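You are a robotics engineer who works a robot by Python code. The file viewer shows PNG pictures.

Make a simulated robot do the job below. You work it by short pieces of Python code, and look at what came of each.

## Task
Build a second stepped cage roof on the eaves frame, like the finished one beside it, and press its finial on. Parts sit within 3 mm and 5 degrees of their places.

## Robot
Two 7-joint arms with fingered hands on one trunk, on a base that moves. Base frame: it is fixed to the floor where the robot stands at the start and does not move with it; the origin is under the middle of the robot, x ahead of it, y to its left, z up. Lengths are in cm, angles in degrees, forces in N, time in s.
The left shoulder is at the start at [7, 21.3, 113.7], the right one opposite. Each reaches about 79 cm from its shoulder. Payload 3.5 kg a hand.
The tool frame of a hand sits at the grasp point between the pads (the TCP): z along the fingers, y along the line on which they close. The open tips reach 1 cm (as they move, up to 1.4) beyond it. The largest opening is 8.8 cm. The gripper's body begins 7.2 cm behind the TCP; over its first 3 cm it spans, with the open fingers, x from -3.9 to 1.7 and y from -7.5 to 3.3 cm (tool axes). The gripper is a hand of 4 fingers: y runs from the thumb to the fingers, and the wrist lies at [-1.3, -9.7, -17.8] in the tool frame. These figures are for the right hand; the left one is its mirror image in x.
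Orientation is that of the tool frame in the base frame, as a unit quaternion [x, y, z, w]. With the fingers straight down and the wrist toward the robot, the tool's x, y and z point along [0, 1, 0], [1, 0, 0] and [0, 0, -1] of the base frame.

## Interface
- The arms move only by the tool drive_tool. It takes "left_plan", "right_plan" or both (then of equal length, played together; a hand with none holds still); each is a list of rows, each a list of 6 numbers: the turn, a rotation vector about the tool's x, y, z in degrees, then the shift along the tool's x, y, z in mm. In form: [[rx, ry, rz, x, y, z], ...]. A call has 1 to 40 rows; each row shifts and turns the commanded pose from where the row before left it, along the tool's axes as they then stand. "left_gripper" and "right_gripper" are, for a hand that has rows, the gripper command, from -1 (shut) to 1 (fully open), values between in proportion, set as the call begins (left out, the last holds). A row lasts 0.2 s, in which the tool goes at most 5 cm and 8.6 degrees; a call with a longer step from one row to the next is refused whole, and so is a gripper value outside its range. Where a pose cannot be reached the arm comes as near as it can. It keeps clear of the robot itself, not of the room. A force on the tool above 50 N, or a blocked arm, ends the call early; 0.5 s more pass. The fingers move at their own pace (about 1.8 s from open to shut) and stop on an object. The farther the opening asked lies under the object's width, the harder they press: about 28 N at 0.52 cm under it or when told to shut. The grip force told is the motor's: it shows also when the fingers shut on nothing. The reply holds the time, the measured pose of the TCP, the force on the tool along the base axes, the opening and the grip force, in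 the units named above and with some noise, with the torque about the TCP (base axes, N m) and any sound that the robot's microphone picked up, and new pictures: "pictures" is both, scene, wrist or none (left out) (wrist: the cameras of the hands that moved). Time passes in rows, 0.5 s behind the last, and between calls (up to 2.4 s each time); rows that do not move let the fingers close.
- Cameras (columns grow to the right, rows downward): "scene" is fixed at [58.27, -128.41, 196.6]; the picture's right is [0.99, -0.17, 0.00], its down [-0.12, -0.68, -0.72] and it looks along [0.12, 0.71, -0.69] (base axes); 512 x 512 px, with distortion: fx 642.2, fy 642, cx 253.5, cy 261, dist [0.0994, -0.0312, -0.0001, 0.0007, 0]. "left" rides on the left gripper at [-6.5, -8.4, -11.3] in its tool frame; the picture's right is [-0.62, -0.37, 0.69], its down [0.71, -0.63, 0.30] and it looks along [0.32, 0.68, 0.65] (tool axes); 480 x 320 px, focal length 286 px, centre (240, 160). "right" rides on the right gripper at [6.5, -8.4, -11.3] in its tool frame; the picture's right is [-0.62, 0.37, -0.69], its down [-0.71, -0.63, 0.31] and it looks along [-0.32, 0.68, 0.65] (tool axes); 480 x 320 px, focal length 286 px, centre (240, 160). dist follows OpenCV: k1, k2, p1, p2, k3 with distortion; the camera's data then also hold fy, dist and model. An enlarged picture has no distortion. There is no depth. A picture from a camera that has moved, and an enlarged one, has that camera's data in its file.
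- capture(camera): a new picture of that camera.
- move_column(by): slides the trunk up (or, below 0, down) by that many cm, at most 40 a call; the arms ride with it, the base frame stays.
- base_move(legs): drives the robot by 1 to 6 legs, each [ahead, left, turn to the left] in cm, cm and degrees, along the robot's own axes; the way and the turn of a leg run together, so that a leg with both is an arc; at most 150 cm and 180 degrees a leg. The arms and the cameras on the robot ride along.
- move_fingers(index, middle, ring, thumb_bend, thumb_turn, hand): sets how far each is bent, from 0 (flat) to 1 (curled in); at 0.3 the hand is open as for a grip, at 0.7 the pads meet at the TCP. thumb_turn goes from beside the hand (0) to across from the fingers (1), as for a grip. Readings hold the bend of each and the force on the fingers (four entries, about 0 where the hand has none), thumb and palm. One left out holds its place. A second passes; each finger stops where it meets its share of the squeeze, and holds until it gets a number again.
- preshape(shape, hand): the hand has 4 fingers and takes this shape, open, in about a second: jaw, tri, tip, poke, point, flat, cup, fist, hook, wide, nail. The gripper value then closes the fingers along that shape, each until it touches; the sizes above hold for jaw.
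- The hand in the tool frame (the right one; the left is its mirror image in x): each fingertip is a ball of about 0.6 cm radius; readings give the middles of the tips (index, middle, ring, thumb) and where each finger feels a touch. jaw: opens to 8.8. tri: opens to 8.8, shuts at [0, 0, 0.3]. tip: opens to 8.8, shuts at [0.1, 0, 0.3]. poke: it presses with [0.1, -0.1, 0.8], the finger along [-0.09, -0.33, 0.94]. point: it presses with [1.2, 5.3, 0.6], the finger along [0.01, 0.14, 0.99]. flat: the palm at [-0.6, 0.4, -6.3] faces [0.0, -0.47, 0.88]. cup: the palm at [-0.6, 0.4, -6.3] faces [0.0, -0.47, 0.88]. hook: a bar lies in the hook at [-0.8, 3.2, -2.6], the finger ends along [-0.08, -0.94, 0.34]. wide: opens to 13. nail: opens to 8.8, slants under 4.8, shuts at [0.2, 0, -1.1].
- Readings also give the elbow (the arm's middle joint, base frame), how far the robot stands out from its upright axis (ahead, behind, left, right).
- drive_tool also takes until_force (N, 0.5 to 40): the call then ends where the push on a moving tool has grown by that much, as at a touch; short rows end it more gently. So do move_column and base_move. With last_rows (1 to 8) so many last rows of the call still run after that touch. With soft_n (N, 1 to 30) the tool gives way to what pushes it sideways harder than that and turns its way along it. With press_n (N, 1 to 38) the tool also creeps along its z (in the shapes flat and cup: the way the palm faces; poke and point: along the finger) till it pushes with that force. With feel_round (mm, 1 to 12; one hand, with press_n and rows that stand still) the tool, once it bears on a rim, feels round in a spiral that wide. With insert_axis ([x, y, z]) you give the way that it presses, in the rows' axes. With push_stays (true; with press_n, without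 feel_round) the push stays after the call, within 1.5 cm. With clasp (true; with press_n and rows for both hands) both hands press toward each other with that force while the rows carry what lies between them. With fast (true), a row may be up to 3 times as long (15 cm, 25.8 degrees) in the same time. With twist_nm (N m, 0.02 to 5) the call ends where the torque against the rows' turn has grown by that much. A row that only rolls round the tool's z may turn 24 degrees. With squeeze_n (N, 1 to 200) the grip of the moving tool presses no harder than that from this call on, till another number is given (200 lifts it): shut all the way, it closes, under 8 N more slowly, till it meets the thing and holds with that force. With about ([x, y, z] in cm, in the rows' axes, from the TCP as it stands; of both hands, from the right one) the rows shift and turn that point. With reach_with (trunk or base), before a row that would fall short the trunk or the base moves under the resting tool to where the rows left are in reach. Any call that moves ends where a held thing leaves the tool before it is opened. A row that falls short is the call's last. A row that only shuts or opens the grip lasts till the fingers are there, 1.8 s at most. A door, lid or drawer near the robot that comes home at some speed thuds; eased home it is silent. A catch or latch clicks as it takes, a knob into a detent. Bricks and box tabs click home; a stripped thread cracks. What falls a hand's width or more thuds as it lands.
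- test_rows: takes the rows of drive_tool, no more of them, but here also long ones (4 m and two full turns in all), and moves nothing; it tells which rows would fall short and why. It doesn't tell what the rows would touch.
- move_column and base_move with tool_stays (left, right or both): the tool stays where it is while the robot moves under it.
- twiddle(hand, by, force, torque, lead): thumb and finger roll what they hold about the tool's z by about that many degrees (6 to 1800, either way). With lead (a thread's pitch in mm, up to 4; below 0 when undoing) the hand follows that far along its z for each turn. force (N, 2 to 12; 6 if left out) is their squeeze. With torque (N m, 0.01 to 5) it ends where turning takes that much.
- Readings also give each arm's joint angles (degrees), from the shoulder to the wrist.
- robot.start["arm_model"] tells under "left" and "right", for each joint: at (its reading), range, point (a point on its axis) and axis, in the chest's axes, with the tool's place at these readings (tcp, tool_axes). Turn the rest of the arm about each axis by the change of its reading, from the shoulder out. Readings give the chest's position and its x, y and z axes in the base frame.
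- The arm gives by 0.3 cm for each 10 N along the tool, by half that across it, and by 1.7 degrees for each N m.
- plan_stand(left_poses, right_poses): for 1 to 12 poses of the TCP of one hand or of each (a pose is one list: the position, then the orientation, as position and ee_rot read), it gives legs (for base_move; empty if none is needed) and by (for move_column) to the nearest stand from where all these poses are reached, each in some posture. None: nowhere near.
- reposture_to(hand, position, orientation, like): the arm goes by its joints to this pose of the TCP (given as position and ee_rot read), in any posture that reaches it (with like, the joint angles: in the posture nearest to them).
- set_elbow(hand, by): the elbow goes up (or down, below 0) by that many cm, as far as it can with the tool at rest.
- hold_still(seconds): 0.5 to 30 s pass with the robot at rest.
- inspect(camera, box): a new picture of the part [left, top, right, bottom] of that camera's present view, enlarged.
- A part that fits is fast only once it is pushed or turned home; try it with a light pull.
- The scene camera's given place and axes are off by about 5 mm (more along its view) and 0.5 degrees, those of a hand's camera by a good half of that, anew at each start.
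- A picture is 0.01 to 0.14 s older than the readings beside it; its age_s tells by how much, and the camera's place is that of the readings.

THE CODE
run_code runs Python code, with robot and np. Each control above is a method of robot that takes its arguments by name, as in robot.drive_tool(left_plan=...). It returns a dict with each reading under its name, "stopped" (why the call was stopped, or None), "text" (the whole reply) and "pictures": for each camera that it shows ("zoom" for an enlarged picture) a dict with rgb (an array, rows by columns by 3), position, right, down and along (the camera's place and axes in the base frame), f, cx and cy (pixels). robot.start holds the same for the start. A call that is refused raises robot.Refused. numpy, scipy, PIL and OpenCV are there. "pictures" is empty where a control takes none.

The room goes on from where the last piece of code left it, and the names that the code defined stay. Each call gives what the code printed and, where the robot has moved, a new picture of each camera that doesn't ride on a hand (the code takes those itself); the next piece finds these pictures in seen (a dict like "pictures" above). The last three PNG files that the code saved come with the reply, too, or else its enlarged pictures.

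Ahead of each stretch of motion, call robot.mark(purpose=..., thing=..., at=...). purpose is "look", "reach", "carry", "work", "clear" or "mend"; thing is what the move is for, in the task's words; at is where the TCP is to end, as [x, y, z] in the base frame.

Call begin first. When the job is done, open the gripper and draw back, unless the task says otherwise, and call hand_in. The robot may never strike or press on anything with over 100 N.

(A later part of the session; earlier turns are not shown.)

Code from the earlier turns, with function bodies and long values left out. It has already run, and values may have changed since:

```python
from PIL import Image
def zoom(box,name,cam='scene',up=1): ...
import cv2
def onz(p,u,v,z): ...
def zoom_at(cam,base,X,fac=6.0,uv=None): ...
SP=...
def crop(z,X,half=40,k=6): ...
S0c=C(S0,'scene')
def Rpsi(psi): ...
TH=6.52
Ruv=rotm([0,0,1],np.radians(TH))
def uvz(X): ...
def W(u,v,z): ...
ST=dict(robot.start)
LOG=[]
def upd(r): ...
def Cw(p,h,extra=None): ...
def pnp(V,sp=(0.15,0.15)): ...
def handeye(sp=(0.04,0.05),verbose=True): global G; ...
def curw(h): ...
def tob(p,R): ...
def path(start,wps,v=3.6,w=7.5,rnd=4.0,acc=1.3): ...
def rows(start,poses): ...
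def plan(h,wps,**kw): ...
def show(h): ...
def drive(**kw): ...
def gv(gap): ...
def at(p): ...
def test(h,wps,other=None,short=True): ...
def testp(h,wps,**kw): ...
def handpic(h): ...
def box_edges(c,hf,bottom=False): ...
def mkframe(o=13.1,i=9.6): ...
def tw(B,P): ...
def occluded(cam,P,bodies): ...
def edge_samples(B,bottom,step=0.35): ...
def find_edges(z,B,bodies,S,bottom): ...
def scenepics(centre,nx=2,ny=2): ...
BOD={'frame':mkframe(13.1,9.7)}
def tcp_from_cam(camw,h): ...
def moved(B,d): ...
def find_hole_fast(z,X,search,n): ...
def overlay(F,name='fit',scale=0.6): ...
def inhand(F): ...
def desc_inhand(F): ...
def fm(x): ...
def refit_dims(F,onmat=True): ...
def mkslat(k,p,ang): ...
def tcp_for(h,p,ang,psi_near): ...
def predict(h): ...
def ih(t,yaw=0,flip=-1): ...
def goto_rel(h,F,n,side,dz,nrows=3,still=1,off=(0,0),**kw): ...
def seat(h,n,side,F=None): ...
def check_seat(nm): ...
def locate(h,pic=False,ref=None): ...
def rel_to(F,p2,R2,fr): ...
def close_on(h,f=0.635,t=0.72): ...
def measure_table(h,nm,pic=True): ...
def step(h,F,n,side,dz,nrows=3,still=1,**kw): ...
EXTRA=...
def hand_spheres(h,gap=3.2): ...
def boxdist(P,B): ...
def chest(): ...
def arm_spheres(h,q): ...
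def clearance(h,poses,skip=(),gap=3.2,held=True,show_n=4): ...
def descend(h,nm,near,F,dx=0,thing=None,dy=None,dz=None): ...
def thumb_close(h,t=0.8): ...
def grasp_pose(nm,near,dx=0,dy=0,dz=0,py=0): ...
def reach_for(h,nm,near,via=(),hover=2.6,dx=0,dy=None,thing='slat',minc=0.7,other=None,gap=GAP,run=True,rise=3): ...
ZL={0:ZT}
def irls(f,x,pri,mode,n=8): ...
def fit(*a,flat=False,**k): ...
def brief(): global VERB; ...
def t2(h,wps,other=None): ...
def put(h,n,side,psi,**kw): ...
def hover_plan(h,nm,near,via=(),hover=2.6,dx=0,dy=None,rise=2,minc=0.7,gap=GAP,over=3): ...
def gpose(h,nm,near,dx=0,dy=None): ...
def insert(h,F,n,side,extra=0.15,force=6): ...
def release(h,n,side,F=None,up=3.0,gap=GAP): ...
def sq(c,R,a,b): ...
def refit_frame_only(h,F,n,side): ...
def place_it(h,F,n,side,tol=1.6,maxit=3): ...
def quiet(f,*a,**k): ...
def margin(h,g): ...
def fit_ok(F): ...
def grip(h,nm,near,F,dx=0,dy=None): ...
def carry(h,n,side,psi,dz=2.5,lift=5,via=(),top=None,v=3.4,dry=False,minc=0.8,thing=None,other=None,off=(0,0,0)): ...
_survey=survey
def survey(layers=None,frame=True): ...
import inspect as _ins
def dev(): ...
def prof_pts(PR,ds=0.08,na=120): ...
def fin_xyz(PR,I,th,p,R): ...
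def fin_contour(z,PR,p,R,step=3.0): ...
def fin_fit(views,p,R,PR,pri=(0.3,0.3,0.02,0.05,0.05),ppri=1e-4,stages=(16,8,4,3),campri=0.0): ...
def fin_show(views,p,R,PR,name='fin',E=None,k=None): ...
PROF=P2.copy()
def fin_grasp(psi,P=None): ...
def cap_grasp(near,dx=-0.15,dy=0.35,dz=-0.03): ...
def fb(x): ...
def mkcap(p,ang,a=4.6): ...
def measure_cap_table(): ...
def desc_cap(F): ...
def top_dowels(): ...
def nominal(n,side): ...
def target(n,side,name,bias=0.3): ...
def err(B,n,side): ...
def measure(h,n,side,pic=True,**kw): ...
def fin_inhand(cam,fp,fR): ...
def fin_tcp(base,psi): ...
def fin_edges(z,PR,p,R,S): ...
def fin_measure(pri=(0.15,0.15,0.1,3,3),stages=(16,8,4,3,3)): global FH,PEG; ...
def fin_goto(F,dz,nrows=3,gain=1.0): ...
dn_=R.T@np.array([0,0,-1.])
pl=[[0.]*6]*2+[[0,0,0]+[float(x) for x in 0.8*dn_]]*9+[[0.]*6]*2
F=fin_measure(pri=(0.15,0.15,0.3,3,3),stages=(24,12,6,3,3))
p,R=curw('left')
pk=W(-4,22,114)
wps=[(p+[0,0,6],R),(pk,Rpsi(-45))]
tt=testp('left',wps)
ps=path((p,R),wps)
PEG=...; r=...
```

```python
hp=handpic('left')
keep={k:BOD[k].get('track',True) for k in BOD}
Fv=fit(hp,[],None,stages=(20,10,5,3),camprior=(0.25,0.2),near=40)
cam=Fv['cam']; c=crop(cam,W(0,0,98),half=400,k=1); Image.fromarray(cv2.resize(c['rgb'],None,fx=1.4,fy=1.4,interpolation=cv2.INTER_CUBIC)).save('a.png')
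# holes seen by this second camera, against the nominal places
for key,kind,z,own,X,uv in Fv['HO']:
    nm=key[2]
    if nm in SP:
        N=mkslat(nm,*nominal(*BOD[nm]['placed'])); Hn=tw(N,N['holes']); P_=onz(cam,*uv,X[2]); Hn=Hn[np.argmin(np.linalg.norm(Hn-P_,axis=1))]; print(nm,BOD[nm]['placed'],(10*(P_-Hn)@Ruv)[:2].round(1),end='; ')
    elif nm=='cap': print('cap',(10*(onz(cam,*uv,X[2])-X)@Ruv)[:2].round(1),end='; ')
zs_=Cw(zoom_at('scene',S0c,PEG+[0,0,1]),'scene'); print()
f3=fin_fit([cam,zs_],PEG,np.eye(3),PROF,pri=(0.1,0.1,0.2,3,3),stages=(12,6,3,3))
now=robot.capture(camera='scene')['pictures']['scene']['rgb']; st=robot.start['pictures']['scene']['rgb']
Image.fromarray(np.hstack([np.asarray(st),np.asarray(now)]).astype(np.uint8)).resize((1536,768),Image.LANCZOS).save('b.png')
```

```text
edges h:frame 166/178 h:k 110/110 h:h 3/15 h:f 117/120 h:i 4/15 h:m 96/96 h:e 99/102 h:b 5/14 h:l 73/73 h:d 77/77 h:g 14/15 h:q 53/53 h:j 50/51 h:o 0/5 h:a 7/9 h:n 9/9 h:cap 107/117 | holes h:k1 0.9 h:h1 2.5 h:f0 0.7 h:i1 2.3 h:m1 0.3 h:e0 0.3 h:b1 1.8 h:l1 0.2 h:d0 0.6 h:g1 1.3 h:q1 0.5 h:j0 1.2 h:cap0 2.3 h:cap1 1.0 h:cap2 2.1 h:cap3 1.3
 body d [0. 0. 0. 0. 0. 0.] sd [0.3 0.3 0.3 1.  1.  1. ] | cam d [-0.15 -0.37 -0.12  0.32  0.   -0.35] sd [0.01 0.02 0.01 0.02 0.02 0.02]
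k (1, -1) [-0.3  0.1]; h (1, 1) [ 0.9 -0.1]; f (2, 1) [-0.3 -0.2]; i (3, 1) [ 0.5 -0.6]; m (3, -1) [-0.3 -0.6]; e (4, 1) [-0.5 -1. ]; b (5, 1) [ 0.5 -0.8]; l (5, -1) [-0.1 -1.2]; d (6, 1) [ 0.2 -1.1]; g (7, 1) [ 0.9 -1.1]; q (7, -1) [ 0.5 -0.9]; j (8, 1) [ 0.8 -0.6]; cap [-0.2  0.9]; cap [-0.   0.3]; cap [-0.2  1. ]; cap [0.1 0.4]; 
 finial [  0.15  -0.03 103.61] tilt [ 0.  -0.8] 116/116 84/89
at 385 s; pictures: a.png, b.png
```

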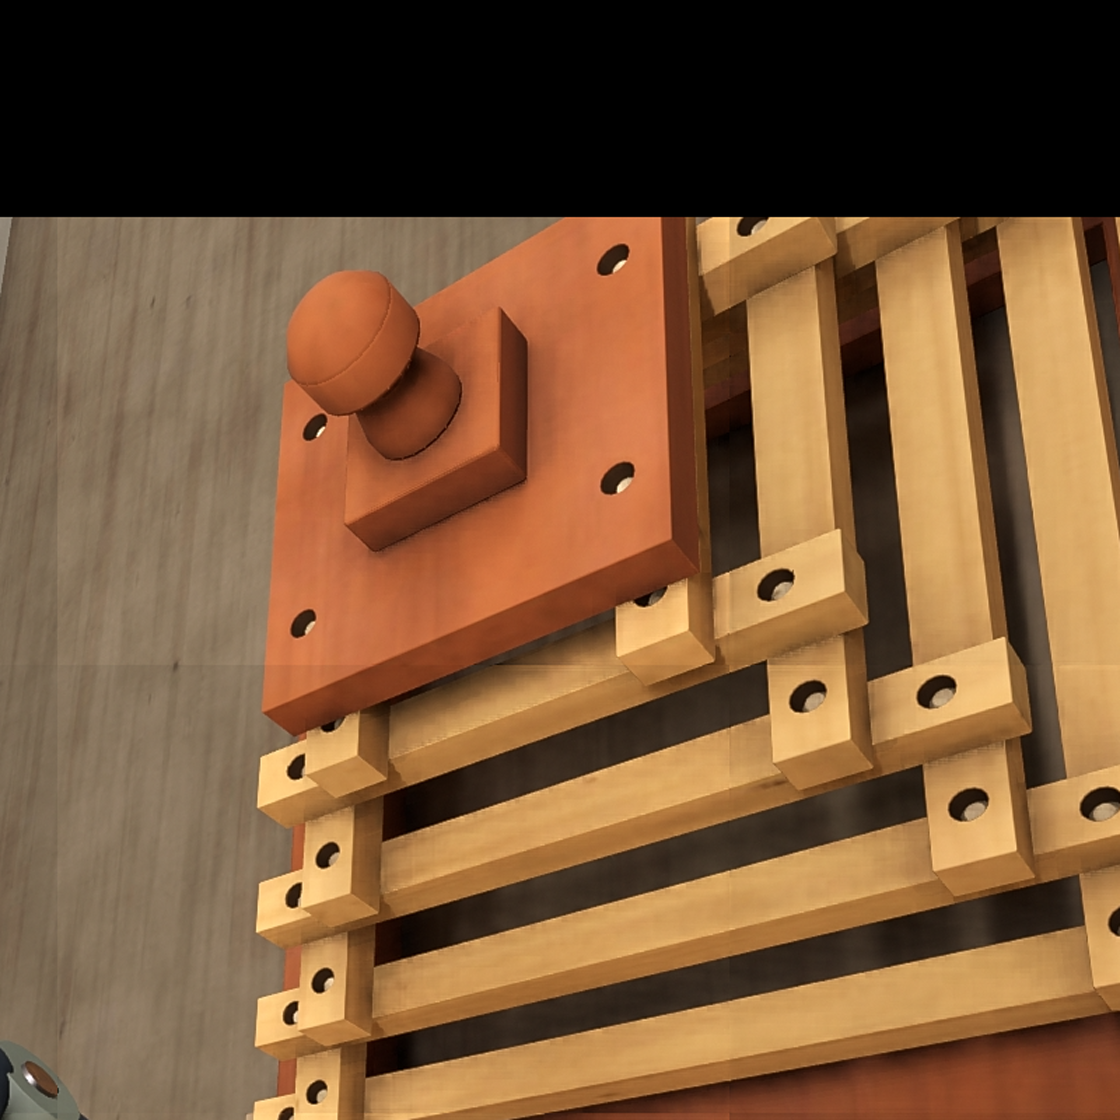

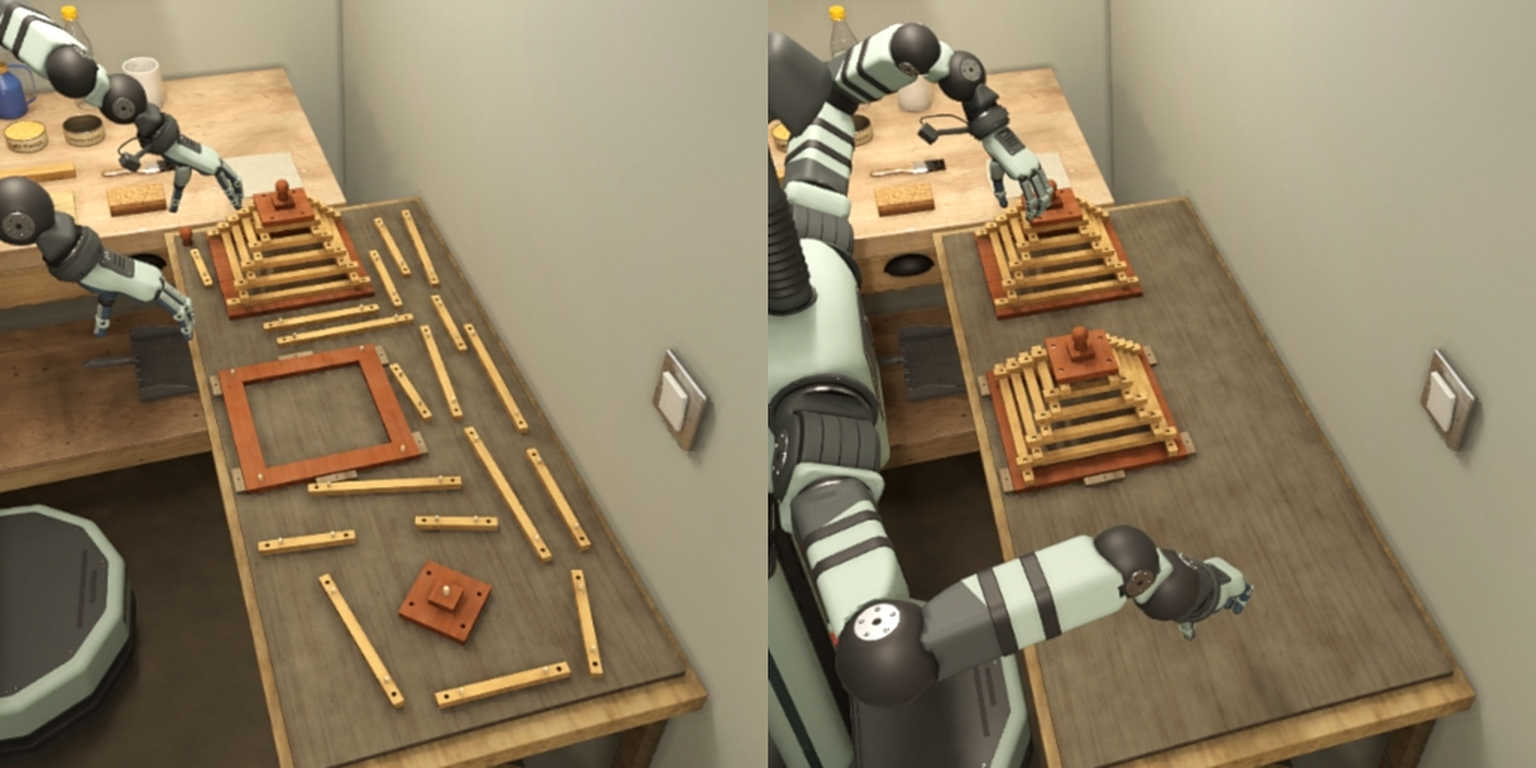

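Request:
hand_in()

```text
Handed in.
```

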